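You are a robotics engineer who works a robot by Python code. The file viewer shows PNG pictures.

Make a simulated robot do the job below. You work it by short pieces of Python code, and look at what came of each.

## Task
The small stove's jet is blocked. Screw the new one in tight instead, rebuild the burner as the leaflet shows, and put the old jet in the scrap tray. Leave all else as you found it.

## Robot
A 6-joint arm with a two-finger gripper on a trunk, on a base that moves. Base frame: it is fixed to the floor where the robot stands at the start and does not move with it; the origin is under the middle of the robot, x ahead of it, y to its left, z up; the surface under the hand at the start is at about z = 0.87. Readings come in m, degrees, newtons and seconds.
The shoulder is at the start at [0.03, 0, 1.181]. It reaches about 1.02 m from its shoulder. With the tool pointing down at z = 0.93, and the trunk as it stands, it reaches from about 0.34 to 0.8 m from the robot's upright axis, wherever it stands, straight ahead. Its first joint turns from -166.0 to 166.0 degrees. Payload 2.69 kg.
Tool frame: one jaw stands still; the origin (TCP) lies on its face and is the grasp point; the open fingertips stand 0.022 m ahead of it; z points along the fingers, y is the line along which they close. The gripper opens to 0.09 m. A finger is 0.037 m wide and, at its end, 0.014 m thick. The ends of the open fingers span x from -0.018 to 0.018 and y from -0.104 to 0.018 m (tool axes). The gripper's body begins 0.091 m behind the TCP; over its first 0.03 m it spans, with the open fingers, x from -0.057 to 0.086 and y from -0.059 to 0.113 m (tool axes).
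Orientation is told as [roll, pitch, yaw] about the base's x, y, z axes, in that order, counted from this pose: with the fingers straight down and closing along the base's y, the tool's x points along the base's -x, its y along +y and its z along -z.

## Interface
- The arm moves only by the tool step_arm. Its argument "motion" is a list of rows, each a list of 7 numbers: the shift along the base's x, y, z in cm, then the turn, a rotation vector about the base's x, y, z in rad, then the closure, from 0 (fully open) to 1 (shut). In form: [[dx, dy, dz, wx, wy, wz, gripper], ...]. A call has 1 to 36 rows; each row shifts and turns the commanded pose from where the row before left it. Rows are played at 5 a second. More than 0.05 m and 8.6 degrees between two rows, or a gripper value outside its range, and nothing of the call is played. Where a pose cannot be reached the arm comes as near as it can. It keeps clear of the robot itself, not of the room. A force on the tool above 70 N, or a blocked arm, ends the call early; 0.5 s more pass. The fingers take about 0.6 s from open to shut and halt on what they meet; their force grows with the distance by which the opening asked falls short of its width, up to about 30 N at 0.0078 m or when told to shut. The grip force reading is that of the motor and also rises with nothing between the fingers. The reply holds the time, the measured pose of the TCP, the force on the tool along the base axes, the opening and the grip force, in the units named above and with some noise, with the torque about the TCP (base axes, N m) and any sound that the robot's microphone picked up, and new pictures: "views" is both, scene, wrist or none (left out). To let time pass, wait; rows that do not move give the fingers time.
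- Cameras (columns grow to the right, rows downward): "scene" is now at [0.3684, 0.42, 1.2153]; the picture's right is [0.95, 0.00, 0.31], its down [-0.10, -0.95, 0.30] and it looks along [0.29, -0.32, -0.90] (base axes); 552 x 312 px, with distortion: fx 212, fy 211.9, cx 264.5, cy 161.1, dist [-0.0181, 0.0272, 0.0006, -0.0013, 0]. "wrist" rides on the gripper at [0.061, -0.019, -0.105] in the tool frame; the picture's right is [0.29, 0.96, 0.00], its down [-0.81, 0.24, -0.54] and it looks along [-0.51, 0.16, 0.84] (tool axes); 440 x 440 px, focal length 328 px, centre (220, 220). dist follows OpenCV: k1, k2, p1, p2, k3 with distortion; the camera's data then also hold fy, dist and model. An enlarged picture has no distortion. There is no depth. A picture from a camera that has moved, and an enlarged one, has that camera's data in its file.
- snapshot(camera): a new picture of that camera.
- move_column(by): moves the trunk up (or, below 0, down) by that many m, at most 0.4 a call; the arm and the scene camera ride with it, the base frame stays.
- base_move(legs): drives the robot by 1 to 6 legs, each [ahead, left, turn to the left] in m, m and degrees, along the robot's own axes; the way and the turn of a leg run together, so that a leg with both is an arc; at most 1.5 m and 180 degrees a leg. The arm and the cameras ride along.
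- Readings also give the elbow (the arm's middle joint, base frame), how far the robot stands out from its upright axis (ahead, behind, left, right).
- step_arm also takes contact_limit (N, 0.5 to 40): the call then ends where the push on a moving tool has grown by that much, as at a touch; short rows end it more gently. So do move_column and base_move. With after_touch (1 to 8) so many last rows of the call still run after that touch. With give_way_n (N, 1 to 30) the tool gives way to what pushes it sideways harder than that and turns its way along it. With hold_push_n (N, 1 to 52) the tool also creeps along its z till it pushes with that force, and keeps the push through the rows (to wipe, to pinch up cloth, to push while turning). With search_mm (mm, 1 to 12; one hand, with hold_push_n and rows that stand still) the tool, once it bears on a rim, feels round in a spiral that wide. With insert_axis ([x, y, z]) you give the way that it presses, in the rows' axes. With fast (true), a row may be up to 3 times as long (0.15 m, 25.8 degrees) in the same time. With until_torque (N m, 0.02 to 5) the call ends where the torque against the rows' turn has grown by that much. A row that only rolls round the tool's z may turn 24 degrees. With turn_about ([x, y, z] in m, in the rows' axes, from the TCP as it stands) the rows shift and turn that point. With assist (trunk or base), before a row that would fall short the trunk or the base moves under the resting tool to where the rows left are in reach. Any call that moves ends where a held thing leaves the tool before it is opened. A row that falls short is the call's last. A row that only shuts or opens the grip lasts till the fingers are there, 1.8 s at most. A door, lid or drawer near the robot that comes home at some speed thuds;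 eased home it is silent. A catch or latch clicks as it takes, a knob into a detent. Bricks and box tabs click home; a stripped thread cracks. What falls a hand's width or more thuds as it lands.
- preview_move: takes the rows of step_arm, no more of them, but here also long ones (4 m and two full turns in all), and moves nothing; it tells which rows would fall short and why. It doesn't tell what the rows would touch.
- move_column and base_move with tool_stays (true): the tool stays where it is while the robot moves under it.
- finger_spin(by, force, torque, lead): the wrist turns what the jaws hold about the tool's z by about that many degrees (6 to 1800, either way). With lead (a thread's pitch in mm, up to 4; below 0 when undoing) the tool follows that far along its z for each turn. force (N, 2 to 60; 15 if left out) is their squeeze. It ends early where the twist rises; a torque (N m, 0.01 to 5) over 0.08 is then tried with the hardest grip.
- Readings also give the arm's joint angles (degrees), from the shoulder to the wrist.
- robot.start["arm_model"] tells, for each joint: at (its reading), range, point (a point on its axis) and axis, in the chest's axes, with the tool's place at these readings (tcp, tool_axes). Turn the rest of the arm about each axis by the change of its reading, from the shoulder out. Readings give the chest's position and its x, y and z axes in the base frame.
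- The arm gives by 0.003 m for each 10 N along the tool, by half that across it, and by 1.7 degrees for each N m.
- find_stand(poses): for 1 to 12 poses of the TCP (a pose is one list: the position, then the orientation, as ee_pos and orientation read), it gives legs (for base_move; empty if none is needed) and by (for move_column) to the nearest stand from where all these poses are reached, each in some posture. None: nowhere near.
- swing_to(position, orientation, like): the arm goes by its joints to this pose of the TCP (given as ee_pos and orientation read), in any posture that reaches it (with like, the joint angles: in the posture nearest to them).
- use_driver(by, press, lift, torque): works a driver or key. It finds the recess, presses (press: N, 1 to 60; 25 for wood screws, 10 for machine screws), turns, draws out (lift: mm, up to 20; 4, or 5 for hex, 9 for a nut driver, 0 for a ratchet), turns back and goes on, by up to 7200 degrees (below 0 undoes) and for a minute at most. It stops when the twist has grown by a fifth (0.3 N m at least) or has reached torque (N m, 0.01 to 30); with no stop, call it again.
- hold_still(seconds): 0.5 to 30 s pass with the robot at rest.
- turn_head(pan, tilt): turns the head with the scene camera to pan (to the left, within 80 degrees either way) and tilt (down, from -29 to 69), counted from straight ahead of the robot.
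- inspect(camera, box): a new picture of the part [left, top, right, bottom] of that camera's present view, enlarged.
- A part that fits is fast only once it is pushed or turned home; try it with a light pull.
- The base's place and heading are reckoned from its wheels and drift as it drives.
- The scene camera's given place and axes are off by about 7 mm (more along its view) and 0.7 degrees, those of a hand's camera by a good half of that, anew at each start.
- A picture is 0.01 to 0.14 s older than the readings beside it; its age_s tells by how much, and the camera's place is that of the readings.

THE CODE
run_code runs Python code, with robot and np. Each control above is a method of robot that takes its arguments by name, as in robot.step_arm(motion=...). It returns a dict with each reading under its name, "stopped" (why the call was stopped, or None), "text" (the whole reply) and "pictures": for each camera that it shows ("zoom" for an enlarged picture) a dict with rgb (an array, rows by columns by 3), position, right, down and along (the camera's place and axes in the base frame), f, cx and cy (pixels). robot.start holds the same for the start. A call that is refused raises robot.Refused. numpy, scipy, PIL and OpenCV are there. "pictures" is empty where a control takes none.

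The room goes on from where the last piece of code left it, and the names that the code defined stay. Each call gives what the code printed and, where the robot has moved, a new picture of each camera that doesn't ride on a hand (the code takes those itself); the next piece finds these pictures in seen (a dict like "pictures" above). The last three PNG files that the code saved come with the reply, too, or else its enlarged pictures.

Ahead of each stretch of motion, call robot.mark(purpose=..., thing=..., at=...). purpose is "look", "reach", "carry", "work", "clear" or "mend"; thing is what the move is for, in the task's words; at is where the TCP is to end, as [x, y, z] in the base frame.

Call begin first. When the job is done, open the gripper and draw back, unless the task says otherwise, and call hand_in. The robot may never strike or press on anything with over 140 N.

Request:
begin()

```text
The code runs in /workdir/runs/start0.
t: 0.0
ee_pos: [0.3363, 0.3371, 1.1483]
orientation: [-0.1, 0.1, 0.0]
wrist_force: [-0.4, -0.7, 0.9]
wrist_torque: [-0.01, -0.03, 0.01]
finger_gap: 0.0897
finger_force: 0.0
joint angles: [-47.8, 12.1, 0.0, 112.7, 0.0, 55.1, 47.8]
elbow: [0.1115, 0.0912, 1.5722]
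trunk travel left (down, up): [-0.25, 0.29]
robot x, y, heading: [0.0003, -0.0028, -0.2]
stands out: [0.407, 0.27, 0.456, 0.27]
chest position: [0.001, 0.0022, 1.1815]
chest axes: [[1.0, 0.0, -0.0017], [0.0, 1.0, -0.0015], [0.0017, 0.0015, 1.0]]
head pan, tilt: [-18.0, 18.6]
at 0 s; pictures: scene
```

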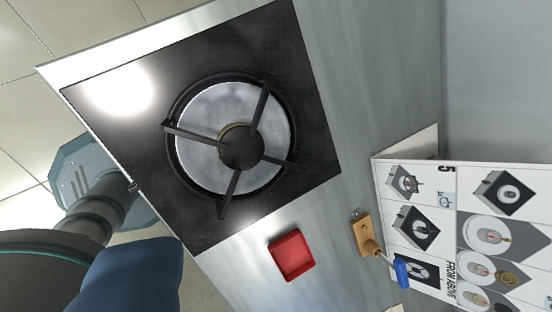

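```python
import json
print({k:(v if k not in('pictures',) else None) for k,v in robot.start.items()})
from PIL import Image
def save(p,name,scale=1):
    im=Image.fromarray(np.asarray(p['rgb']).astype(np.uint8))
    if scale!=1: im=im.resize((int(im.width*scale),int(im.height*scale)),Image.LANCZOS)
    im.save(name)
def meta(p): return {k:(np.round(v,4).tolist() if not isinstance(v,str) else v) for k,v in p.items() if k!='rgb'}
r=robot.snapshot(camera='scene'); S0=r['pictures']['scene']; print(meta(S0)); save(S0,'s0.png',3)
r=robot.snapshot(camera='wrist'); W0=r['pictures']['wrist']; print(meta(W0)); save(W0,'w0.png',2)
```

```text
{'stopped': None, 'text': 't: 0.0\nee_pos: [0.3363, 0.3371, 1.1483]\norientation: [-0.1, 0.1, 0.0]\nwrist_force: [-0.4, -0.7, 0.9]\nwrist_torque: [-0.01, -0.03, 0.01]\nfinger_gap: 0.0897\nfinger_force: 0.0\njoint angles: [-47.8, 12.1, 0.0, 112.7, 0.0, 55.1, 47.8]\nelbow: [0.1115, 0.0912, 1.5722]\ntrunk travel left (down, up): [-0.25, 0.29]\nrobot x, y, heading: [0.0003, -0.0028, -0.2]\nstands out: [0.407, 0.27, 0.456, 0.27]\nchest position: [0.001, 0.0022, 1.1815]\nchest axes: [[1.0, 0.0, -0.0017], [0.0, 1.0, -0.0015], [0.0017, 0.0015, 1.0]]\nhead pan, tilt: [-18.0, 18.6]', 't': 0.0, 'ee_pos': [0.3363, 0.3371, 1.1483], 'orientation': [-0.1, 0.1, 0.0], 'wrist_force': [-0.4, -0.7, 0.9], 'wrist_torque': [-0.01, -0.03, 0.01], 'finger_gap': 0.0897, 'finger_force': 0.0, 'joint angles': [-47.8, 12.1, 0.0, 112.7, 0.0, 55.1, 47.8], 'elbow': [0.1115, 0.0912, 1.5722], 'trunk travel left (down, up)': [-0.25, 0.29], 'robot x, y, heading': [0.0003, -0.0028, -0.2], 'stands out': [0.407, 0.27, 0.456, 0.27], 'chest position': [0.001, 0.0022, 1.1815], 'chest axes': [[1.0, 0.0, -0.0017], [0.0, 1.0, -0.0015], [0.0017, 0.0015, 1.0]], 'head pan, tilt': [-18.0, 18.6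], 'pictures': None, 'arm_model': {'at': [-47.76, 12.11, 0.0, 112.75, -0.02, 55.1, 47.77], 'range': [[-164.0, 164.0], [-84.0, 118.0], [0.0, 0.0], [2.0, 147.0], [-164.0, 164.0], [-115.0, 115.0], [-172.0, 172.0]], 'point': [[0.0283, -0.0015, -0.1724], [0.028, -0.0017, 0.0007], [0.0449, 0.017, 0.1197], [0.1105, 0.0893, 0.3893], [0.1918, 0.1789, 0.3535], [0.3325, 0.3338, 0.2085], [0.3327, 0.3339, 0.1385]], 'axis': [[0.0017, 0.0015, -1.0], [-0.7403, 0.6722, -0.0003], [0.0, 0.0, 0.0], [-0.7403, 0.6722, -0.0003], [0.5526, 0.6084, -0.5696], [-0.7405, 0.6721, -0.0006], [0.0025, 0.0018, -1.0]], 'slides': [False, False, False, False, False, False, False], 'tcp': [0.3331, 0.3342, -0.0295], 'tool_axes': [[-1.0, -0.0001, -0.0025], [-0.0001, 1.0, 0.0018], [0.0025, 0.0018, -1.0]]}}
{'position': [0.3684, 0.42, 1.2153], 'right': [0.9512, 0.0004, 0.3085], 'down': [-0.0983, -0.9474, 0.3045], 'along': [0.2924, -0.32, -0.9012], 'f': 212.0, 'cx': 264.5, 'cy': 161.1, 'fy': 211.9, 'dist': [-0.0181, 0.0272, 0.0006, -0.0013, 0.0], 'model': 'radial', 'age_s': 0.045}
{'position': [0.2745, 0.3201, 1.2536], 'right': [-0.2875, 0.9578, 0.0001], 'down': [0.8094, 0.2429, 0.5347], 'along': [0.5121, 0.1538, -0.845], 'f': 328.3, 'cx': 220.0, 'cy': 220.0, 'age_s': 0.036}
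at 0 s; pictures: s0.png, w0.png
```

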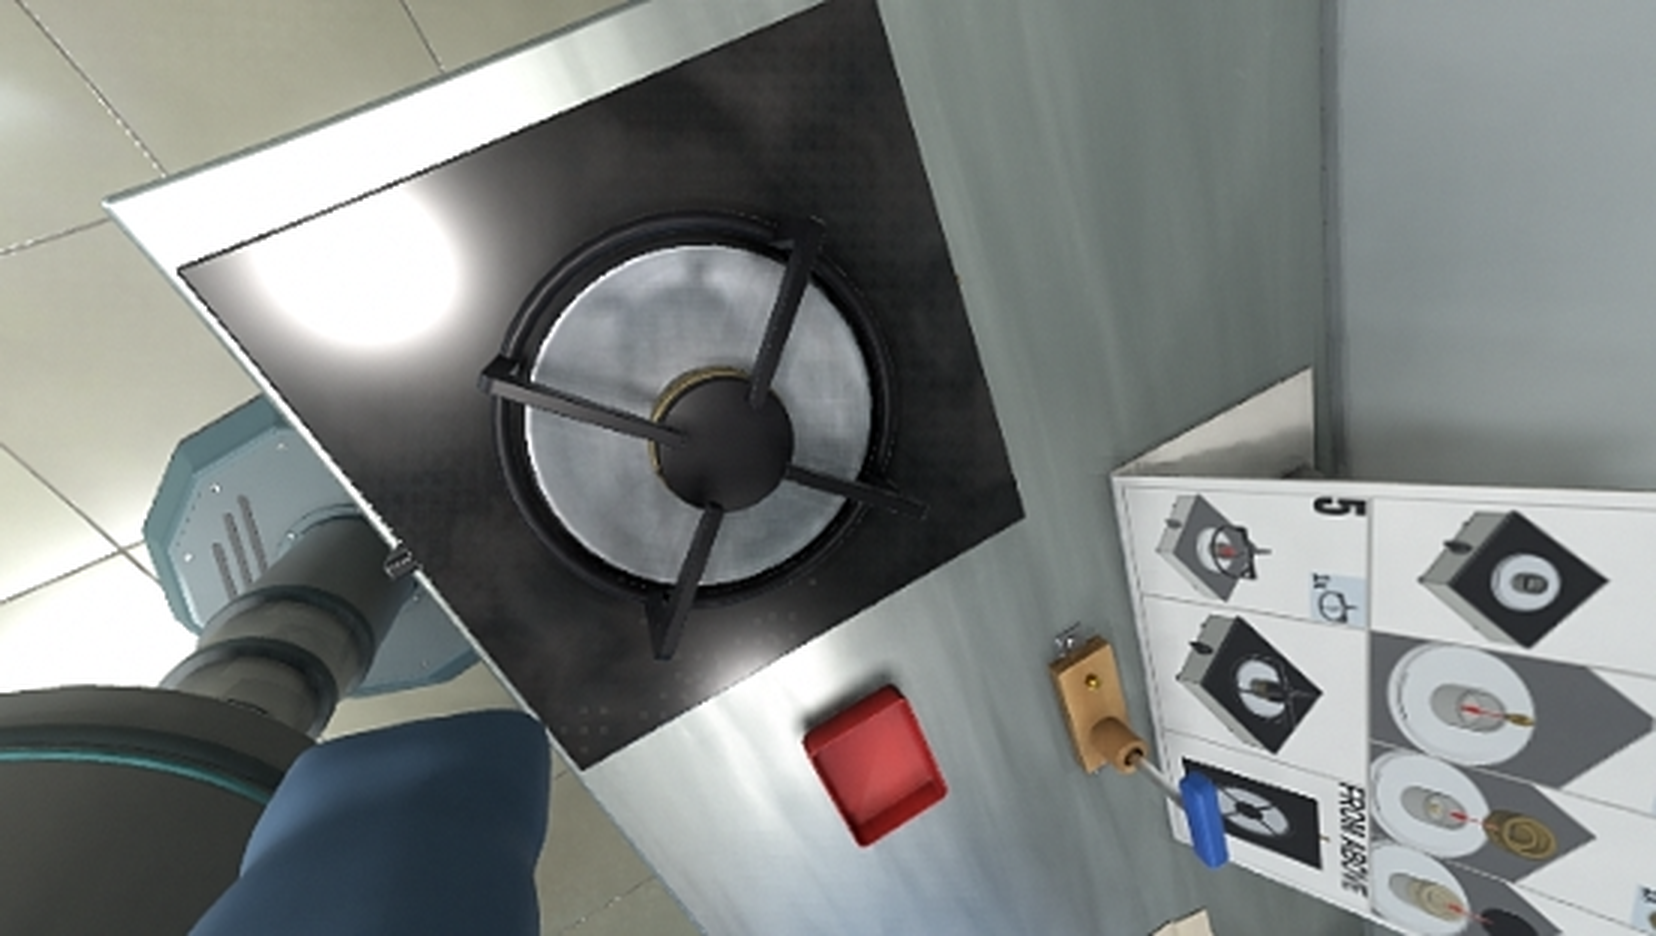

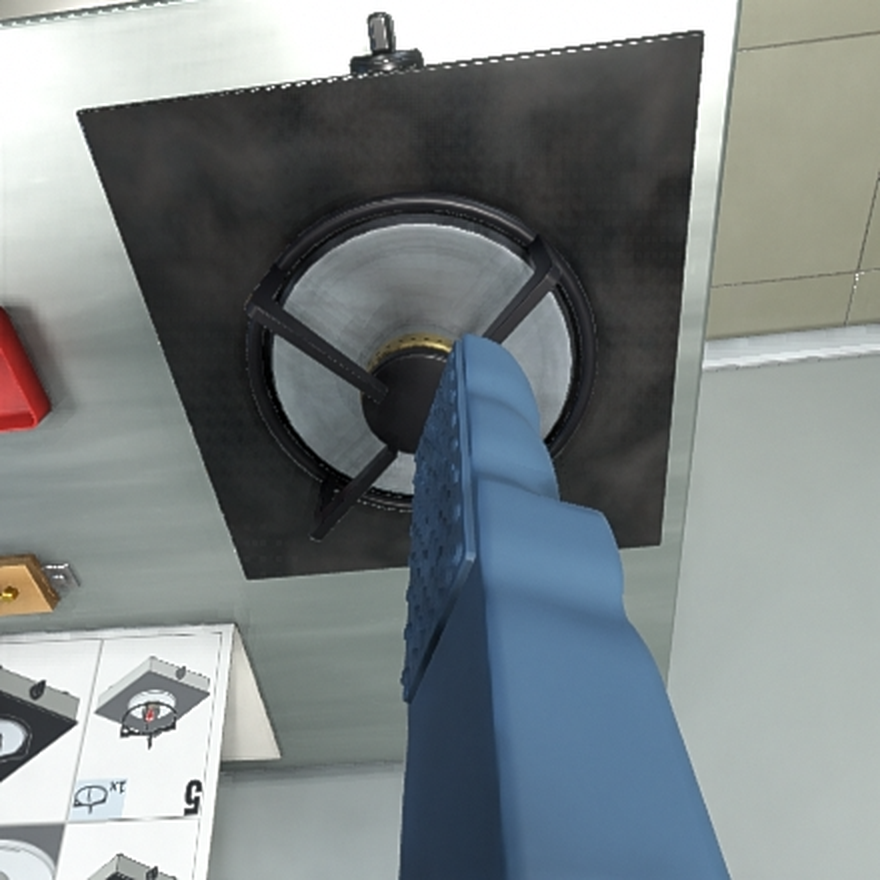

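```python
def zoom(cam,box,name=None,scale=1):
    r=robot.inspect(camera=cam,box=box); p=r['pictures']['zoom']
    if name: save(p,name,scale)
    return p
Z1=zoom('scene',[365,150,552,312],'z1.png'); print(meta(Z1), Z1['rgb'].shape)
Z2=zoom('scene',[335,195,425,300],'z2.png'); print(meta(Z2))
Z3=zoom('scene',[150,55,320,225],'z3.png'); print(meta(Z3))
```

```text
{'position': [0.3684, 0.42, 1.2153], 'right': [0.9512, 0.0004, 0.3085], 'down': [-0.0983, -0.9474, 0.3045], 'along': [0.2924, -0.32, -0.9012], 'f': 411.8, 'cx': -1.2, 'cy': 21.6, 'age_s': 0.045} (315, 552, 3)
{'position': [0.3684, 0.42, 1.2153], 'right': [0.9512, 0.0004, 0.3085], 'down': [-0.0983, -0.9474, 0.3045], 'along': [0.2924, -0.32, -0.9012], 'f': 633.7, 'cx': -70.5, 'cy': -101.6, 'age_s': 0.045}
{'position': [0.3684, 0.42, 1.2153], 'right': [0.9512, 0.0004, 0.3085], 'down': [-0.0983, -0.9474, 0.3045], 'along': [0.2924, -0.32, -0.9012], 'f': 390.6, 'cx': 330.1, 'cy': 196.4, 'age_s': 0.045}
at 0 s; pictures: z1.png, z2.png, z3.png
```

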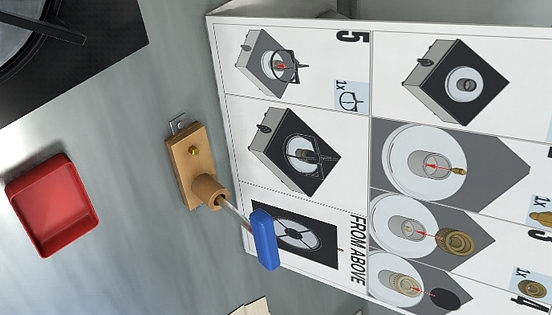

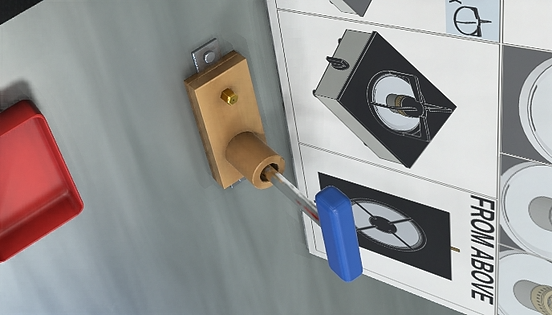

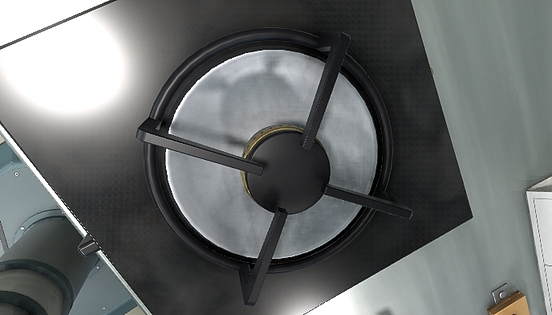

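```python
robot.mark(purpose='look',thing='leaflet',at=[0.3363,0.3371,1.1483])
r=robot.turn_head(pan=-55,tilt=35); print(r['text']); S1=r['pictures']['scene']; print(meta(S1)); save(S1,'s1.png',3)
```

```text
t: 1.4
ee_pos: [0.3364, 0.3372, 1.148]
orientation: [-0.1, 0.1, 0.0]
wrist_force: [0.2, -0.6, -0.4]
wrist_torque: [-0.02, -0.02, 0.02]
finger_gap: 0.0897
finger_force: 0.1
joint angles: [-47.8, 12.2, 0.0, 112.7, 0.0, 55.2, 47.8]
elbow: [0.1139, 0.0906, 1.5668]
trunk travel left (down, up): [-0.25, 0.29]
robot x, y, heading: [0.0003, -0.0028, -0.2]
stands out: [0.435, 0.27, 0.451, 0.27]
chest position: [0.0011, 0.0022, 1.1815]
chest axes: [[1.0, 0.0, -0.0017], [0.0, 1.0, -0.0015], [0.0017, 0.0015, 1.0]]
head pan, tilt: [-55.1, 35.0]
{'position': [0.4151, 0.3921, 1.2566], 'right': [0.5742, 0.0017, 0.8187], 'down': [-0.4696, -0.8184, 0.3311], 'along': [0.6706, -0.5746, -0.4691], 'f': 212.0, 'cx': 264.5, 'cy': 161.1, 'fy': 211.9, 'dist': [-0.0181, 0.0272, 0.0006, -0.0013, 0.0], 'model': 'radial', 'age_s': 0.047}
at 1 s; pictures: scene, s1.png
```

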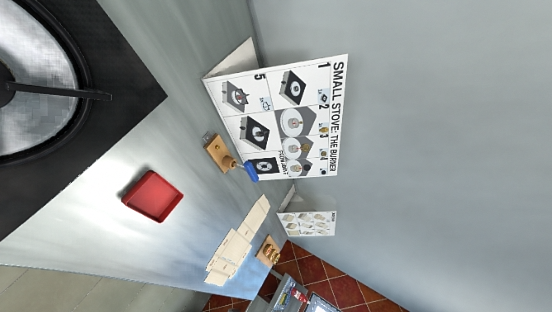

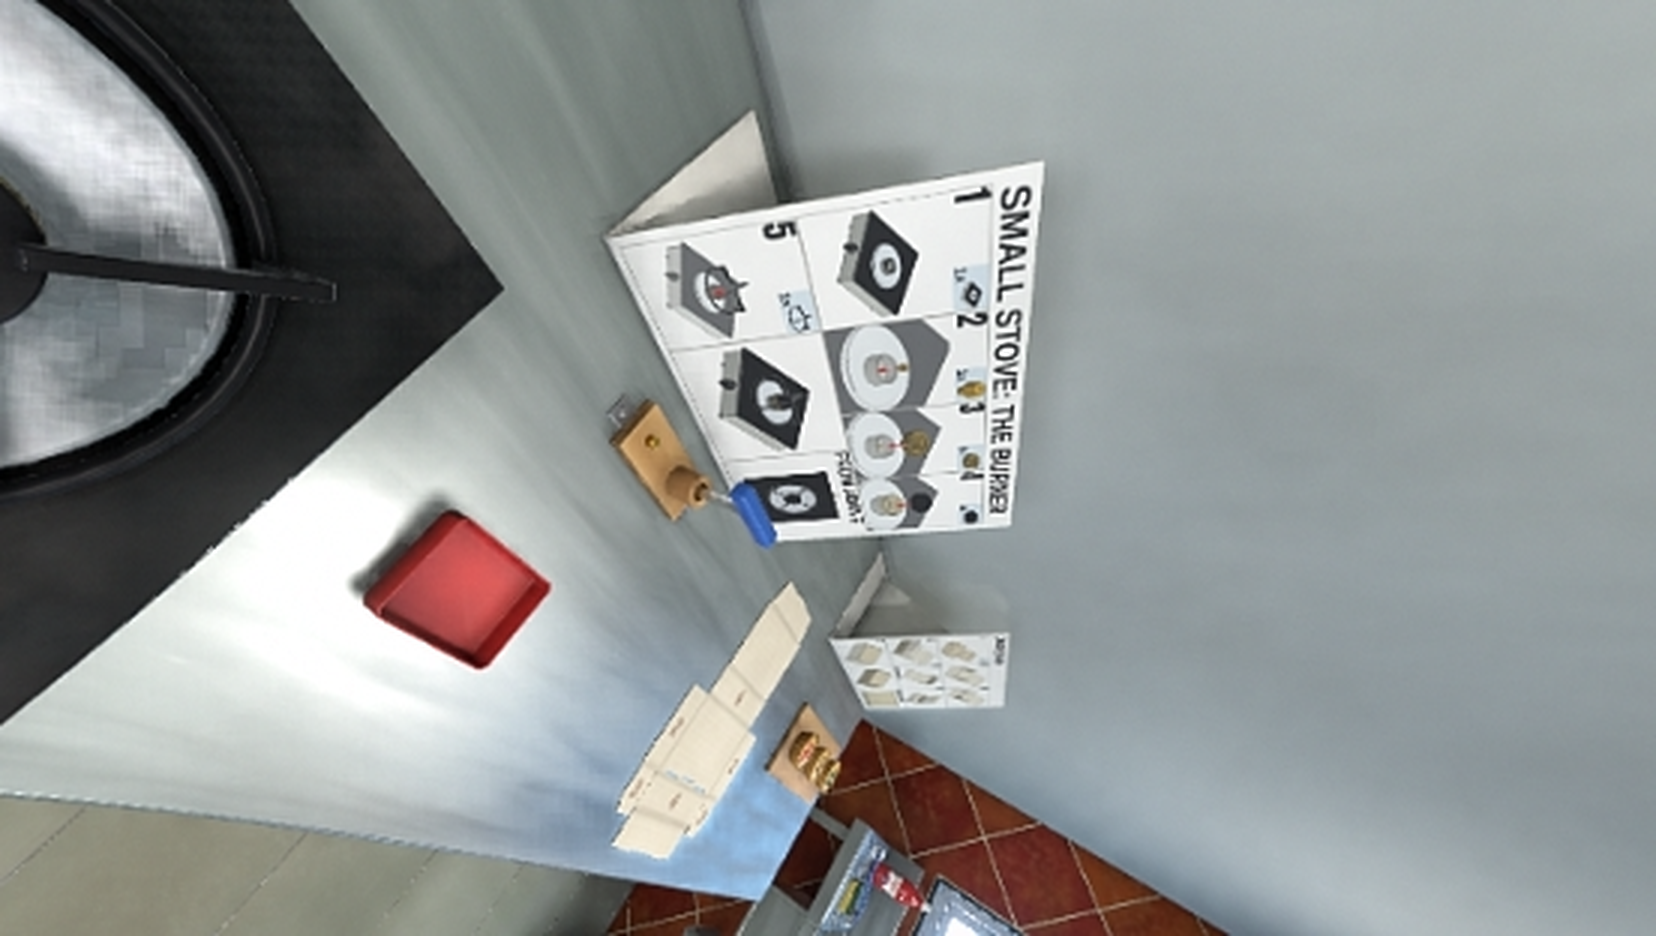

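```python
def zrot(cam,box,name,k=1,scale=2):
    p=zoom(cam,box)
    im=Image.fromarray(np.rot90(np.asarray(p['rgb']).astype(np.uint8),k).copy())
    im=im.resize((int(im.width*scale),int(im.height*scale)),Image.LANCZOS); im.save(name); return p
Z4=zrot('scene',[195,50,355,185],'z4.png',1,3)
Z5=zrot('scene',[268,100,340,180],'z5.png',1,3)
Z6=zrot('scene',[210,65,295,185],'z6.png',1,3)
```

```text
at 1 s; pictures: z4.png, z5.png, z6.png
```

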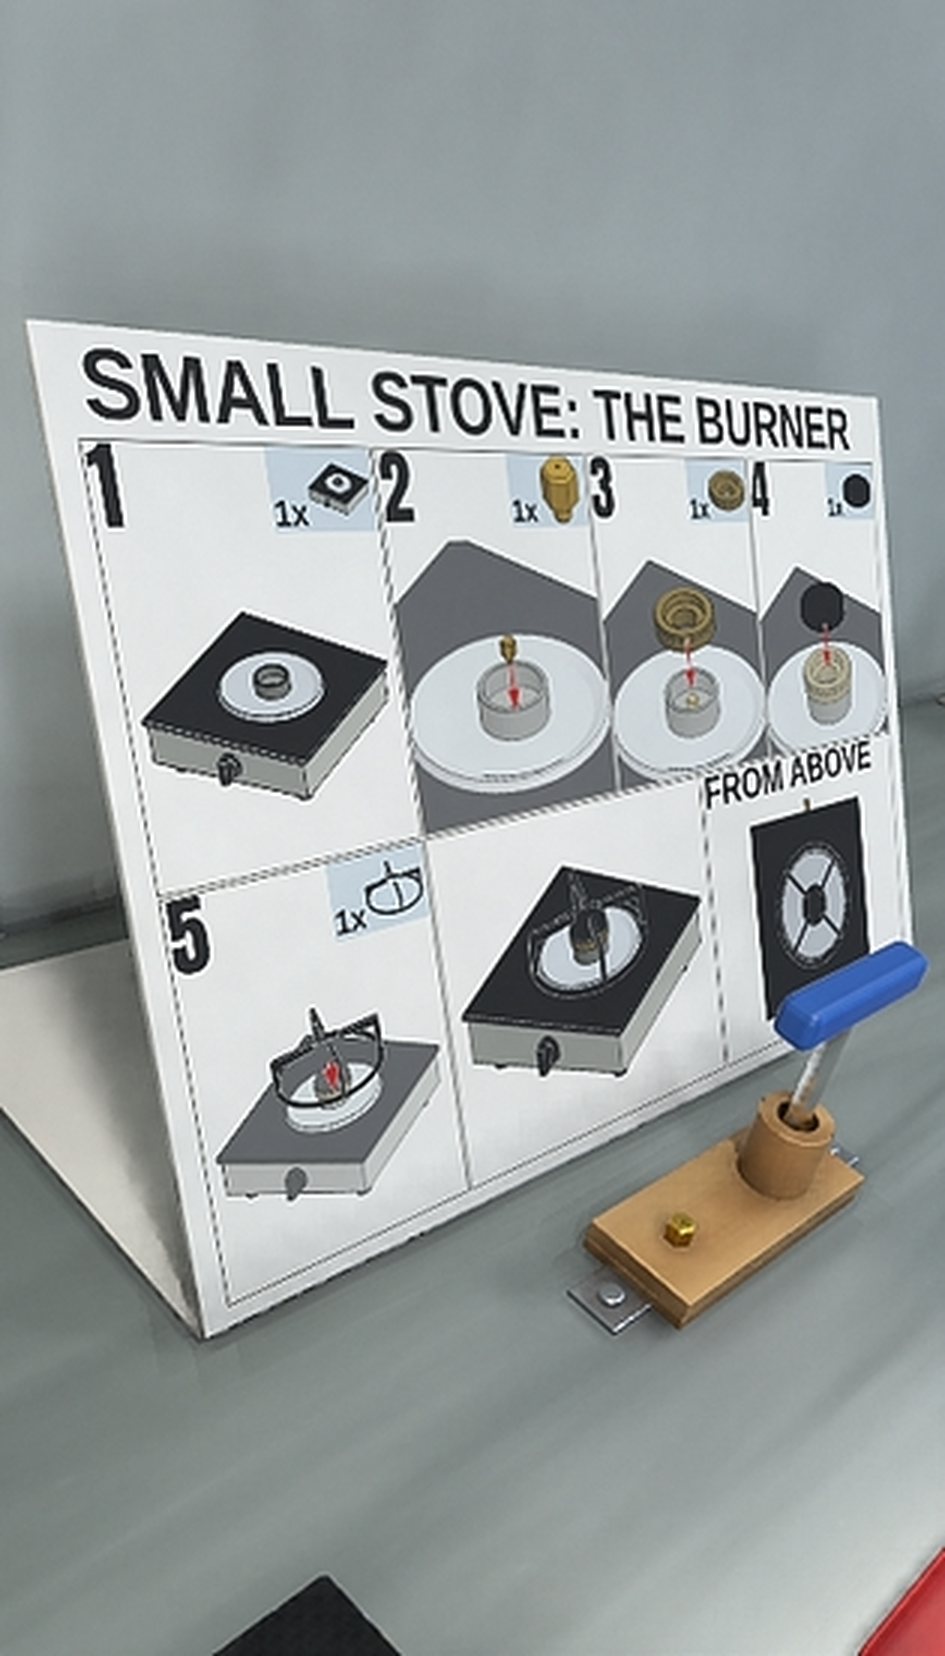

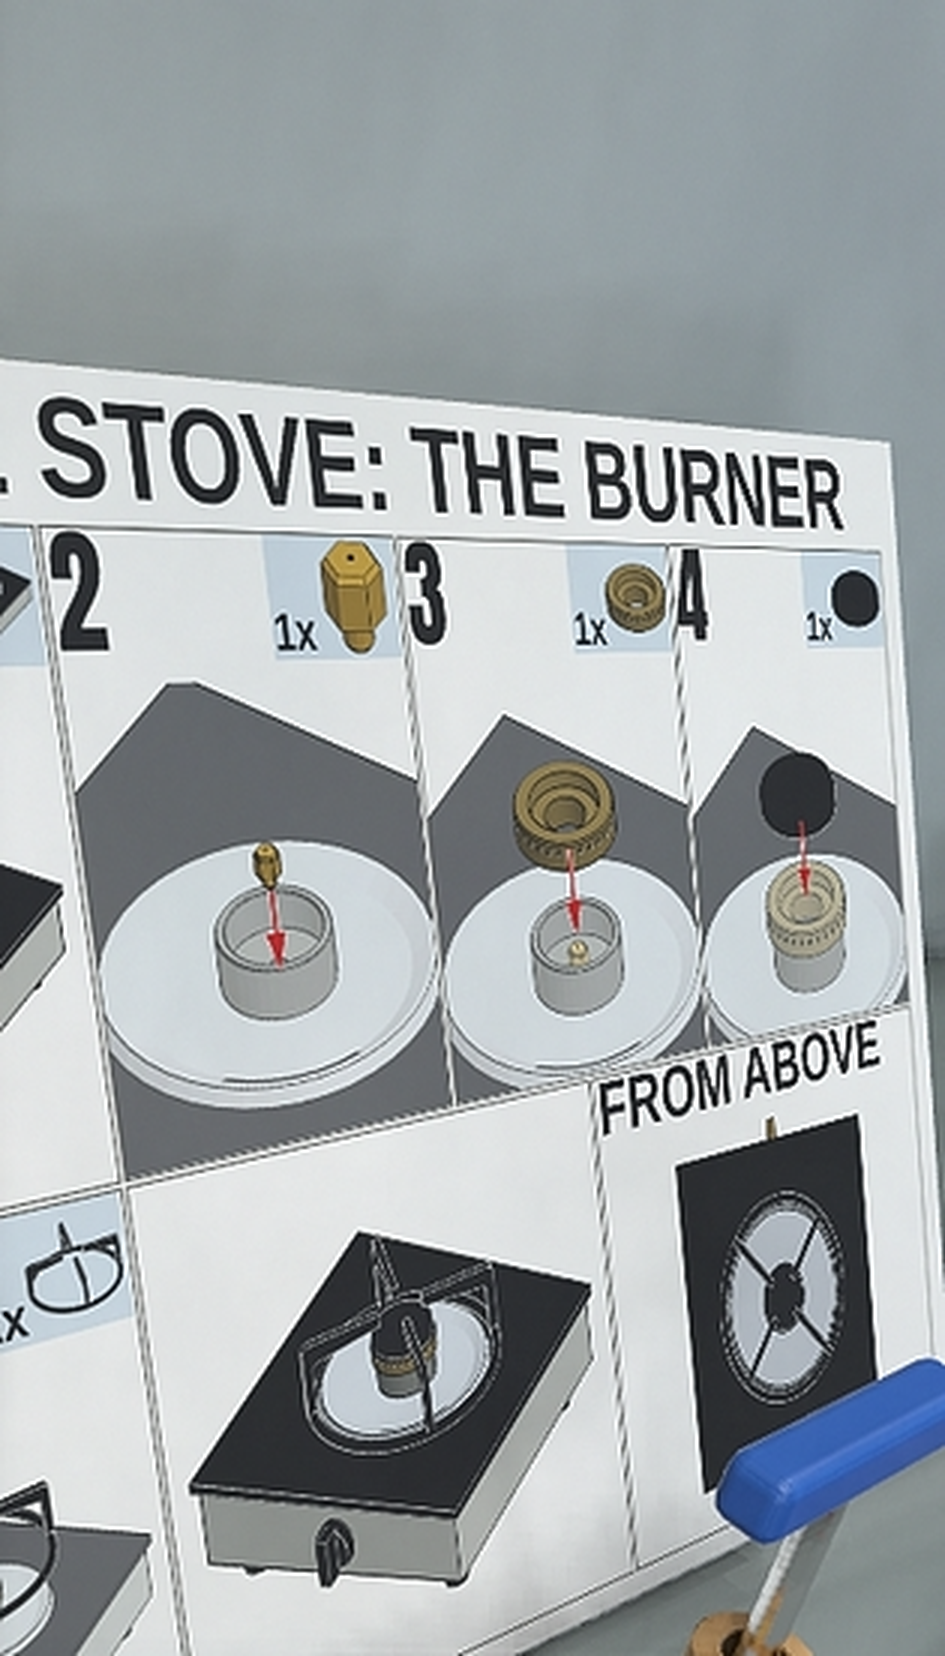

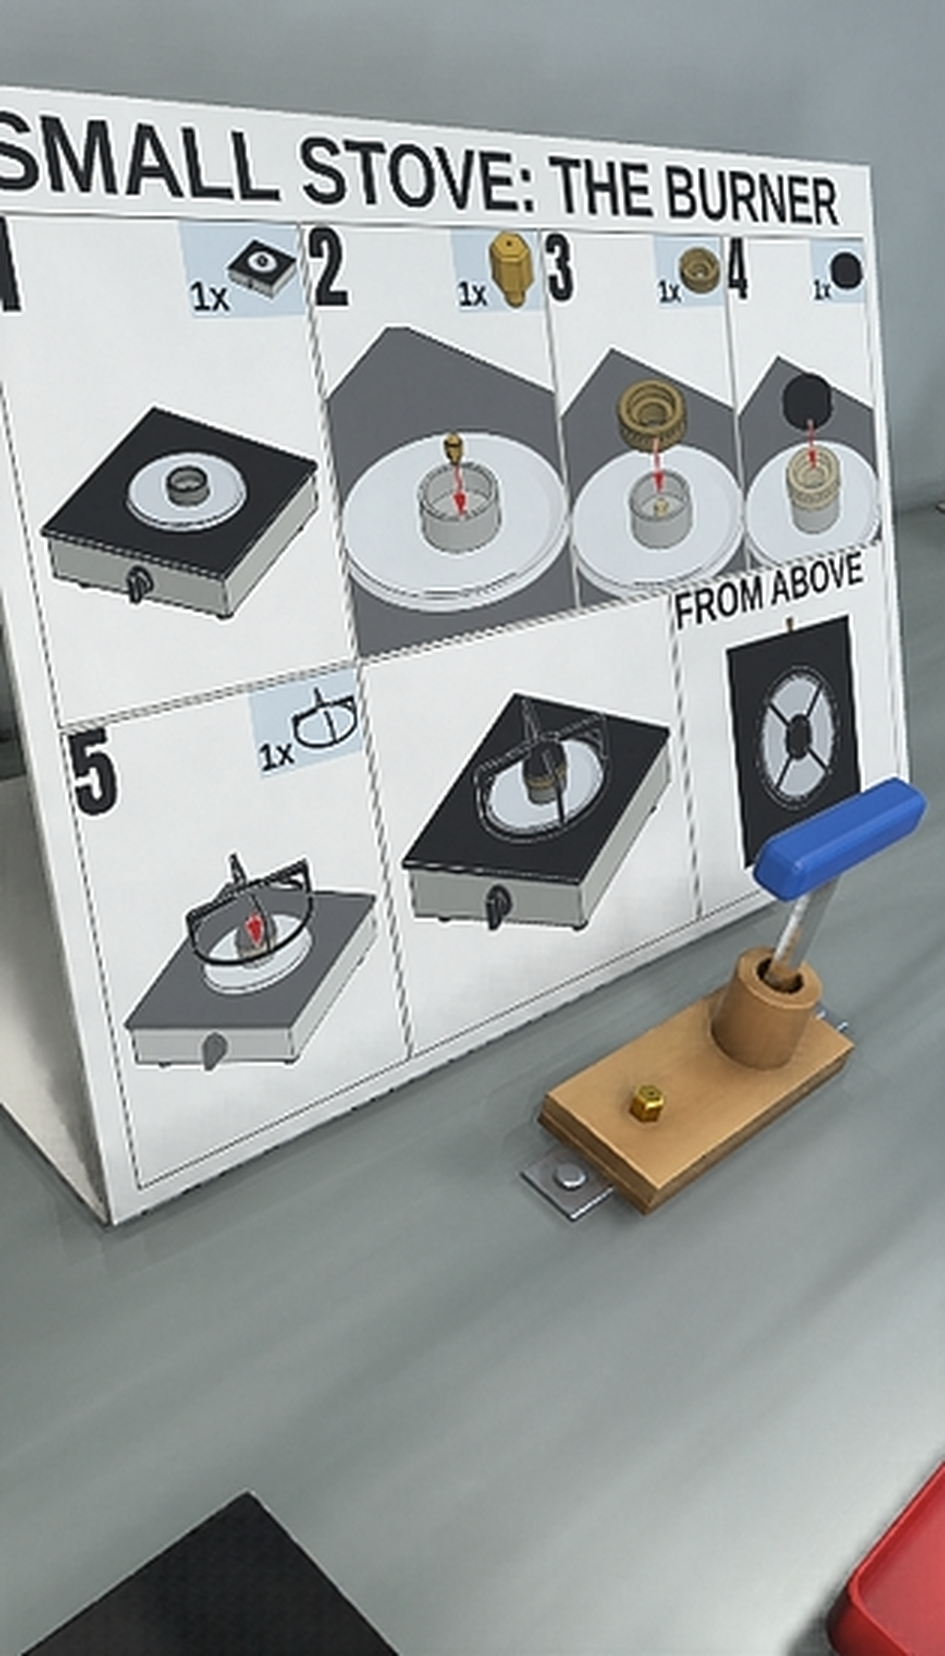

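```python
import cv2
from scipy.spatial.transform import Rotation as Rot
from scipy.optimize import least_squares
def ray(p,u,v):
    fx=p['f']; fy=p.get('fy',fx)
    if p.get('dist') is not None:
        K=np.array([[fx,0,p['cx']],[0,fy,p['cy']],[0,0,1.]])
        x,y=cv2.undistortPoints(np.array([[[u,v]]],float),K,np.array(p['dist'],float))[0,0]
    else: x,y=(u-p['cx'])/fx,(v-p['cy'])/fy
    d=np.array(p['along'])+x*np.array(p['right'])+y*np.array(p['down'])
    return np.array(p['position'],float),d/np.linalg.norm(d)
def proj(p,X):
    X=np.atleast_2d(X)-np.array(p['position'])
    c=np.stack([X@np.array(p['right']),X@np.array(p['down']),X@np.array(p['along'])],1)
    fx=p['f']; fy=p.get('fy',fx)
    if p.get('dist') is not None:
        K=np.array([[fx,0,p['cx']],[0,fy,p['cy']],[0,0,1.]])
        return cv2.projectPoints(c,np.zeros(3),np.zeros(3),K,np.array(p['dist'],float))[0][:,0]
    return np.stack([p['cx']+fx*c[:,0]/c[:,2],p['cy']+fy*c[:,1]/c[:,2]],1)
def onz(p,u,v,z):
    o,d=ray(p,u,v); return o+d*(z-o[2])/d[2]
def tri(*obs):
    A=np.zeros((3,3));b=np.zeros(3);R=[]
    for p,u,v in obs:
        o,d=ray(p,u,v); M=np.eye(3)-np.outer(d,d); A+=M;b+=M@o;R.append((o,M))
    X=np.linalg.solve(A,b); return X,[round(float(np.linalg.norm(M@(X-o)))*1000,1) for o,M in R]
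np.set_printoptions(precision=4,suppress=True)
def s(p,u,v,k): return (p,u/k,v/k)
print('corner FL',tri(s(S0,180,270,3),s(W0,703,32,2)))
print('corner FR',tri(s(S0,583,769,3),s(W0,78,112,2)))
print('corner BR',tri(s(S0,1024,517,3),s(W0,246,579,2),s(S1,503,289,3)))
print('newjet',tri(s(S0,1093,682,3),s(W0,10,594,2),s(S1,652,441,3)))
print('leaflet corner',tri(s(S0,1113,476,3),s(W0,234,624,2),s(S1,606,238,3)))
print('leaflet foot',tri(s(S0,1311,367,3),s(W0,281,758,2),s(S1,752,111,3)))
print('arm tips',tri(s(S0,688,438,3),s(W0,480,350,2)), tri(s(S0,714,508,3),s(W0,385,394,2)), tri(s(S0,789,472,3),s(W0,394,450,2)))
print('arm outer',tri(s(S0,484,378,3),s(W0,555,268,2)), tri(s(S0,662,657,3),s(W0,250,308,2)), tri(s(S0,925,511,3),s(W0,316,538,2),s(S1,335,292,3)))
print('handle',tri(s(S0,1205,820,3),s(S1,755,514,3)))
print('tray',tri(s(S0,864,846,3),s(S1,482,668,3)),tri(s(S0,946,793,3),s(S1,550,588,3)),tri(s(S0,805,741,3),s(S1,365,600,3)),tri(s(S0,900,688,3),s(S1,452,512,3)))
```

```text
corner FL (array([0.2477, 0.4196, 0.9478]), [1.1, 1.1])
corner FR (array([0.3483, 0.1816, 0.9402]), [1.5, 1.5])
corner BR (array([0.5957, 0.2871, 0.9442]), [4.4, 2.5, 2.5])
newjet (array([0.7332, 0.1044, 0.8811]), [3.1, 1.4, 2.2])
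leaflet corner (array([0.7254, 0.2766, 0.8735]), [3.2, 1.7, 2.5])
leaflet foot (array([0.9018, 0.3454, 0.8727]), [4.5, 2.9, 3.4])
arm tips (array([0.393 , 0.3671, 0.9909]), [9.3, 9.3]) (array([0.4086, 0.3372, 1.0035]), [1.9, 1.9]) (array([0.437 , 0.3479, 1.0019]), [1.3, 1.3])
arm outer (array([0.3386, 0.3874, 0.9986]), [0.8, 0.8]) (array([0.3873, 0.276 , 0.9996]), [2.8, 2.8]) (array([0.5014, 0.3219, 0.9982]), [4.8, 2.2, 3.9])
handle (array([0.7874, 0.0188, 0.9513]), [0.3, 0.3])
tray (array([ 0.5472, -0.0316,  0.8529]), [0.6, 0.6]) (array([ 0.6265, -0.0083,  0.8451]), [0.9, 0.9]) (array([0.5021, 0.0718, 0.8335]), [0.3, 0.3]) (array([0.5685, 0.1196, 0.8565]), [1.6, 1.6])
at 1 s; pictures: none, as the robot has not moved
```

```python
def prev(rows):
    r=robot.preview_move(motion=rows); print(r['text']); return r
prev([[8.4,1.8,-14,0,0,0,0]])
prev([[8.4,1.8,0,0,0,0,0]])
prev([[45,-32,-15,0,0,0,0]])
print(robot.find_stand(poses=[[0.42,0.355,1.0,0,0,0],[0.76,0.05,0.96,0,0,0],[0.73,0.1,0.89,0,0,0],[0.55,0.05,0.9,0,0,0]])['text'])
r=robot.snapshot(camera='wrist'); W1=r['pictures']['wrist']
ZW1=zoom('wrist',[110,85,310,285],'zw1.png',2); print(meta(ZW1),ZW1['rgb'].shape)
```

```text
every row is in reach
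every row is in reach
every row is in reach
legs: [[0.15, 0.0, 0.0]]
by: 0.0
{'position': [0.2748, 0.3204, 1.2534], 'right': [-0.2875, 0.9578, -0.0006], 'down': [0.8099, 0.2435, 0.5337], 'along': [0.5113, 0.153, -0.8457], 'f': 722.3, 'cx': 242.0, 'cy': 297.0, 'age_s': 0.039} (440, 440, 3)
at 1 s; pictures: scene, zw1.png
```

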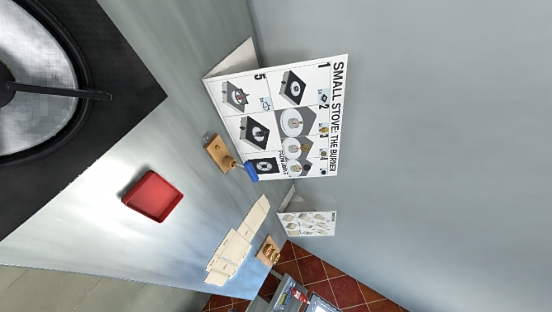

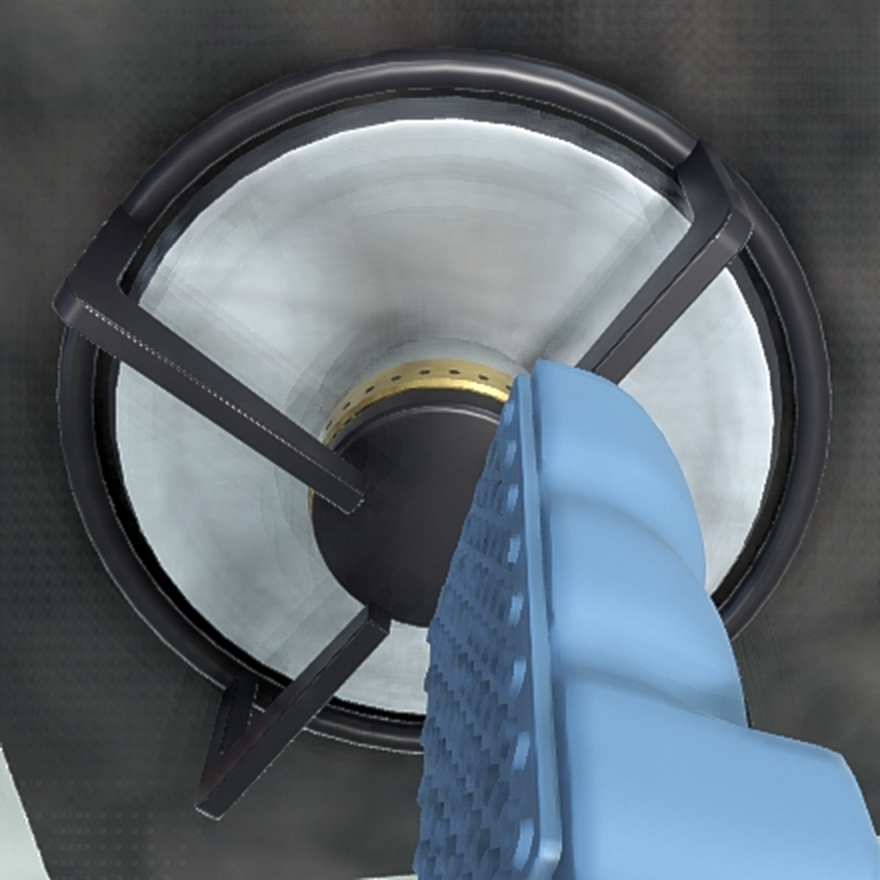

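```python
from PIL import ImageDraw
def ortho(p,z,x0,x1,y0,y1,res,grid=0.05,lab=True):
    # up = +x, left = +y
    xs=np.arange(x1,x0,-res); ys=np.arange(y1,y0,-res)
    X,Y=np.meshgrid(xs,ys,indexing='ij'); P=np.stack([X.ravel(),Y.ravel(),np.full(X.size,z)],1)
    uv=proj(p,P).reshape(X.shape+(2,)).astype(np.float32)
    dep=((P-np.array(p['position']))@np.array(p['along'])).reshape(X.shape)
    uv[dep<0.02]=-10
    im=cv2.remap(np.asarray(p['rgb']).astype(np.uint8),uv[...,0]-0.5,uv[...,1]-0.5,cv2.INTER_CUBIC)
    im=Image.fromarray(im); d=ImageDraw.Draw(im,'RGBA')
    if grid:
        for x in np.arange(np.ceil(x0/grid)*grid,x1,grid):
            r_=(x1-x)/res; d.line([(0,r_),(im.width,r_)],fill=(0,255,0,90)); d.text((2,r_-11),'%.3f'%x,fill=(255,0,255,255))
        for y in np.arange(np.ceil(y0/grid)*grid,y1,grid):
            c=(y1-y)/res; d.line([(c,0),(c,im.height)],fill=(0,255,0,90)); d.text((c+2,2),'%.3f'%y,fill=(255,0,255,255))
    return im
ortho(S0,0.87,0.15,1.05,-0.5,0.65,0.001).save('o0.png')
ortho(S1,0.87,0.15,1.05,-0.5,0.65,0.001).save('o1.png')
```

```text
at 1 s; pictures: o0.png, o1.png
```

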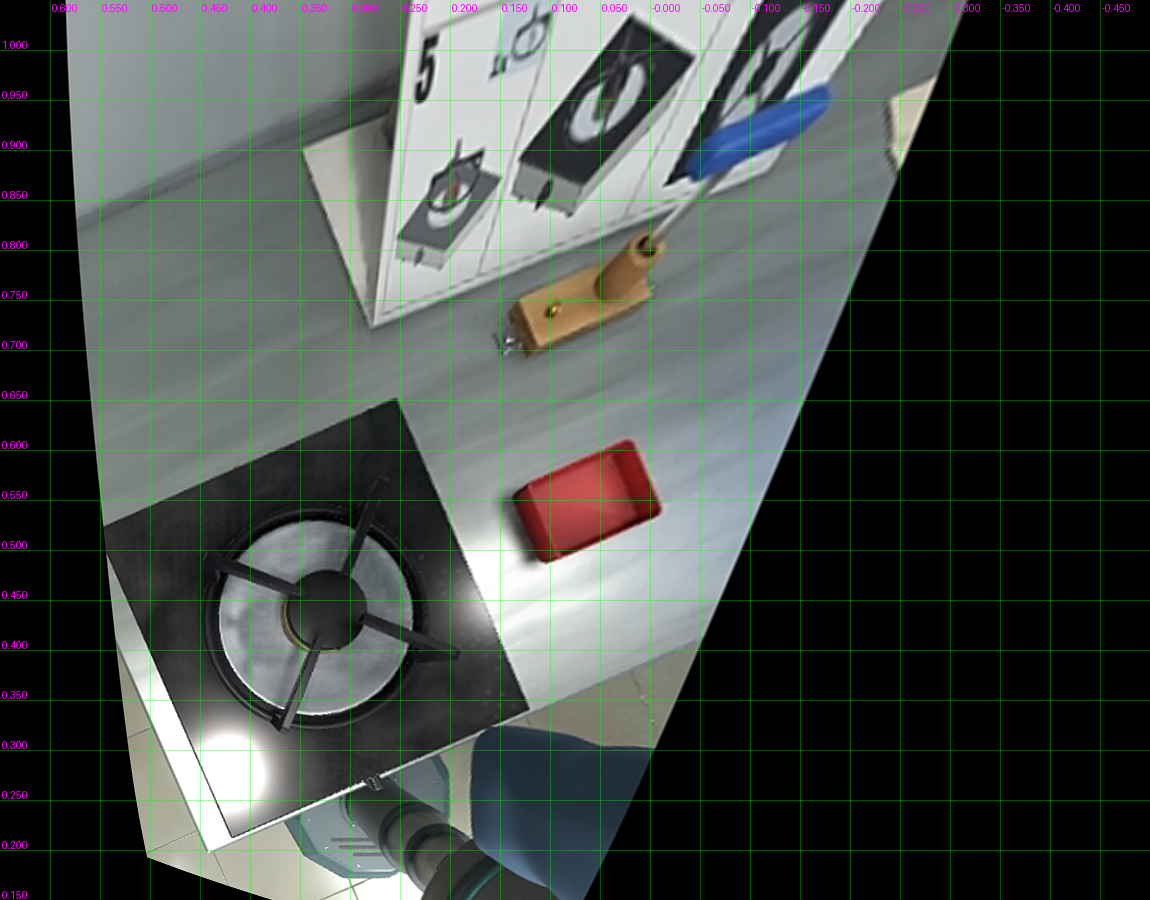

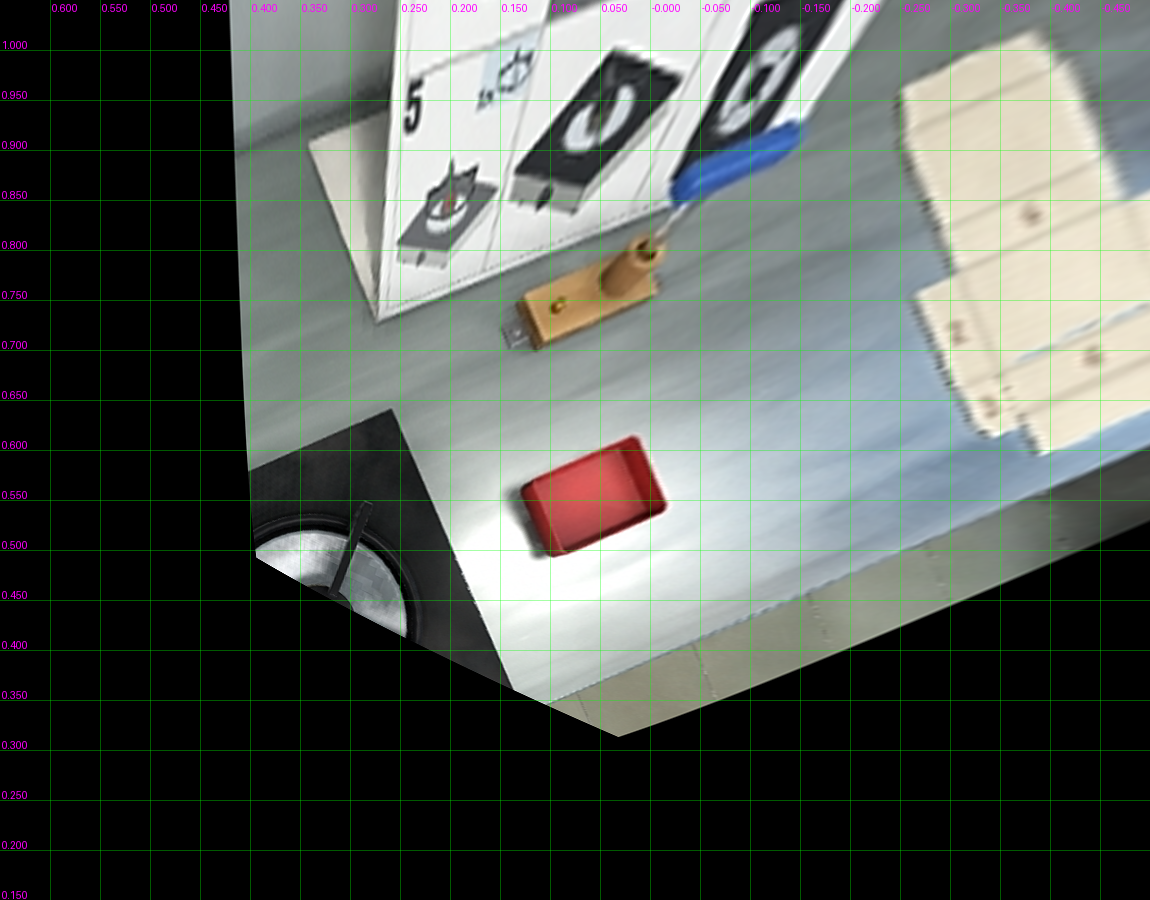

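```python
R0=np.diag([-1.,1,-1])
def Rof(o): return Rot.from_euler('xyz',o,degrees=True).as_matrix()@R0
def oof(R): return Rot.from_matrix(R@R0.T).as_euler('xyz',degrees=True)
ST={'r':r,'g':0.0}
LOG=[]
def upd(r,show=True):
    if 'ee_pos' in r: ST['r']=r; LOG.append(r['text'])
    if show:
        ks=['t','ee_pos','orientation','wrist_force','wrist_torque','finger_gap','finger_force','joint angles','stopped']
        print(' | '.join(f'{k}: {r.get(k)}' for k in ks if r.get(k) is not None))
        known=('t:','ee_pos','orientation','wrist_force','wrist_torque','finger_gap','finger_force','joint angles','elbow','trunk travel','robot x','stands out','chest','head pan')
        for l in r['text'].split('\n'):
            if not l.startswith(known): print('   >',l)
    return r
def pos(): return np.array(ST['r']['ee_pos'],float)
def ori(): return np.array(ST['r']['orientation'],float)
def G(gap): return float(np.clip(1-gap/0.09,0,1))
def plan(wps,o=None,g=None,v=0.2,blend=0.04,gspan=(0,1),ospan=(0,1),wmax=7.5,p0=None,o0=None,nmin=2):
    p0=pos() if p0 is None else np.array(p0,float); Ra=Rof(ori() if o0 is None else o0)
    P=[p0]+[np.array(w,float) for w in wps]
    pts=[P[0]]
    for i in range(1,len(P)-1):
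        a,b,c=P[i-1],P[i],P[i+1]
        la,lc=np.linalg.norm(b-a),np.linalg.norm(c-b)
        d=min(blend,la*(0.5 if i>1 else 0.8),lc*(0.5 if i<len(P)-2 else 0.8))
        s_,e_=b+(a-b)/la*d,b+(c-b)/lc*d
        for t in np.linspace(0,1,12): pts.append((1-t)**2*s_+2*t*(1-t)*b+t*t*e_)
    pts.append(P[-1]); pts=np.array(pts)
    L=np.r_[0,np.cumsum(np.linalg.norm(np.diff(pts,axis=0),axis=1))]
    rv=np.zeros(3) if o is None else Rot.from_matrix(Rof(o)@Ra.T).as_rotvec()
    g0=ST['g']; g1=g0 if g is None else g
    for n in range(nmin,200):
        t=np.linspace(0,1,n+1); tt=np.linspace(0,1,401); vel=np.minimum(1,np.minimum(tt,1-tt)/min(0.5,max(0.2,1.5/n))+0.1)
        cs=np.r_[0,np.cumsum((vel[1:]+vel[:-1])/2)]; cs/=cs[-1]; u=np.interp(t,tt,cs)
        Q=np.stack([np.interp(u*L[-1],L,pts[:,k]) for k in range(3)],1) if L[-1]>1e-9 else np.repeat(pts[:1],n+1,0)
        uo=np.clip((u-ospan[0])/(ospan[1]-ospan[0]),0,1); ug=np.clip((u-gspan[0])/(gspan[1]-gspan[0]),0,1)
        dQ=np.diff(Q,axis=0); dR=np.diff(uo)[:,None]*rv
        if np.linalg.norm(dQ,axis=1).max()<=min(0.049,v*0.2) and np.degrees(np.linalg.norm(dR,axis=1).max())<=wmax: break
    return [[*(dQ[i]*100),*dR[i],g0+(g1-g0)*ug[i+1]] for i in range(n)]
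def play(rows,show=True,**kw):
    rows=[[float(x) for x in r_] for r_ in rows]
    for i in range(0,len(rows),36):
        r=robot.step_arm(motion=rows[i:i+36],**kw); ST['g']=rows[i:i+36][-1][6]
        upd(r,show)
        if r['stopped']: break
    return r
def go(wps,o=None,g=None,v=0.2,kw={},**k): return play(plan(wps,o,g,v,**k),**kw)
def grip(g,n=1): return play([[0,0,0,0,0,0,g]]*n)
def snap(cam,name=None,scale=2):
    r=robot.snapshot(camera=cam); p=r['pictures'][cam]
    if name: save(p,name,scale)
    return p
upd(robot.turn_head(pan=-18,tilt=18.6))
C=np.array([0.420,0.3545]); a=np.radians(158); uB=np.array([np.cos(a),np.sin(a)]); 
ty=Rof([0,0,-22])[:,1]
tgt=np.r_[C+0.052*uB,1.07]+0.010*ty
robot.mark(purpose='reach',thing='pan support',at=[float(tgt[0]),float(tgt[1]),1.008])
go([tgt],o=[0,0,-22],g=G(0.035),v=0.15)
W2=snap('wrist','w2.png'); S2=snap('scene','s2.png',3); print(meta(S2)); print(ST['r']['text'])
```

```text
t: 2.9 | ee_pos: [0.3364, 0.3372, 1.1479] | orientation: [-0.1, 0.1, 0.0] | wrist_force: [-0.7, 0.3, -0.3] | wrist_torque: [0.01, 0.01, 0.01] | finger_gap: 0.0897 | finger_force: 0.1 | joint angles: [-47.8, 12.2, 0.0, 112.7, 0.0, 55.2, 47.8]
t: 4.9 | ee_pos: [0.376, 0.3818, 1.073] | orientation: [0.0, -0.2, -21.9] | wrist_force: [-0.2, 0.1, 0.5] | wrist_torque: [0.01, 0.01, 0.04] | finger_gap: 0.0353 | finger_force: 0.0 | joint angles: [-48.0, 24.8, 0.0, 107.2, -0.3, 47.9, 70.0]
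   > joints allow a turn about the tool's z of: [100.0, -240.0]
{'position': [0.4347, 0.446, 1.1392], 'right': [0.8817, -0.3543, 0.3116], 'down': [-0.446, -0.8414, 0.3053], 'along': [0.154, -0.4081, -0.8998], 'f': 212.0, 'cx': 264.5, 'cy': 161.1, 'fy': 211.9, 'dist': [-0.0181, 0.0272, 0.0006, -0.0013, 0.0], 'model': 'radial', 'age_s': 0.042}
t: 4.9
ee_pos: [0.376, 0.3818, 1.073]
orientation: [0.0, -0.2, -21.9]
wrist_force: [-0.2, 0.1, 0.5]
wrist_torque: [0.01, 0.01, 0.04]
finger_gap: 0.0353
finger_force: 0.0
joint angles: [-48.0, 24.8, 0.0, 107.2, -0.3, 47.9, 70.0]
elbow: [0.1683, 0.1551, 1.534]
joints allow a turn about the tool's z of: [100.0, -240.0]
trunk travel left (down, up): [-0.25, 0.29]
robot x, y, heading: [0.0003, -0.0028, -0.2]
stands out: [0.48, 0.27, 0.502, 0.27]
chest position: [0.0013, 0.0026, 1.1815]
chest axes: [[1.0, 0.0, -0.002], [0.0, 1.0, -0.0018], [0.002, 0.0018, 1.0]]
head pan, tilt: [-18.0, 18.7]
at 5 s; pictures: scene, w2.png, s2.png
```

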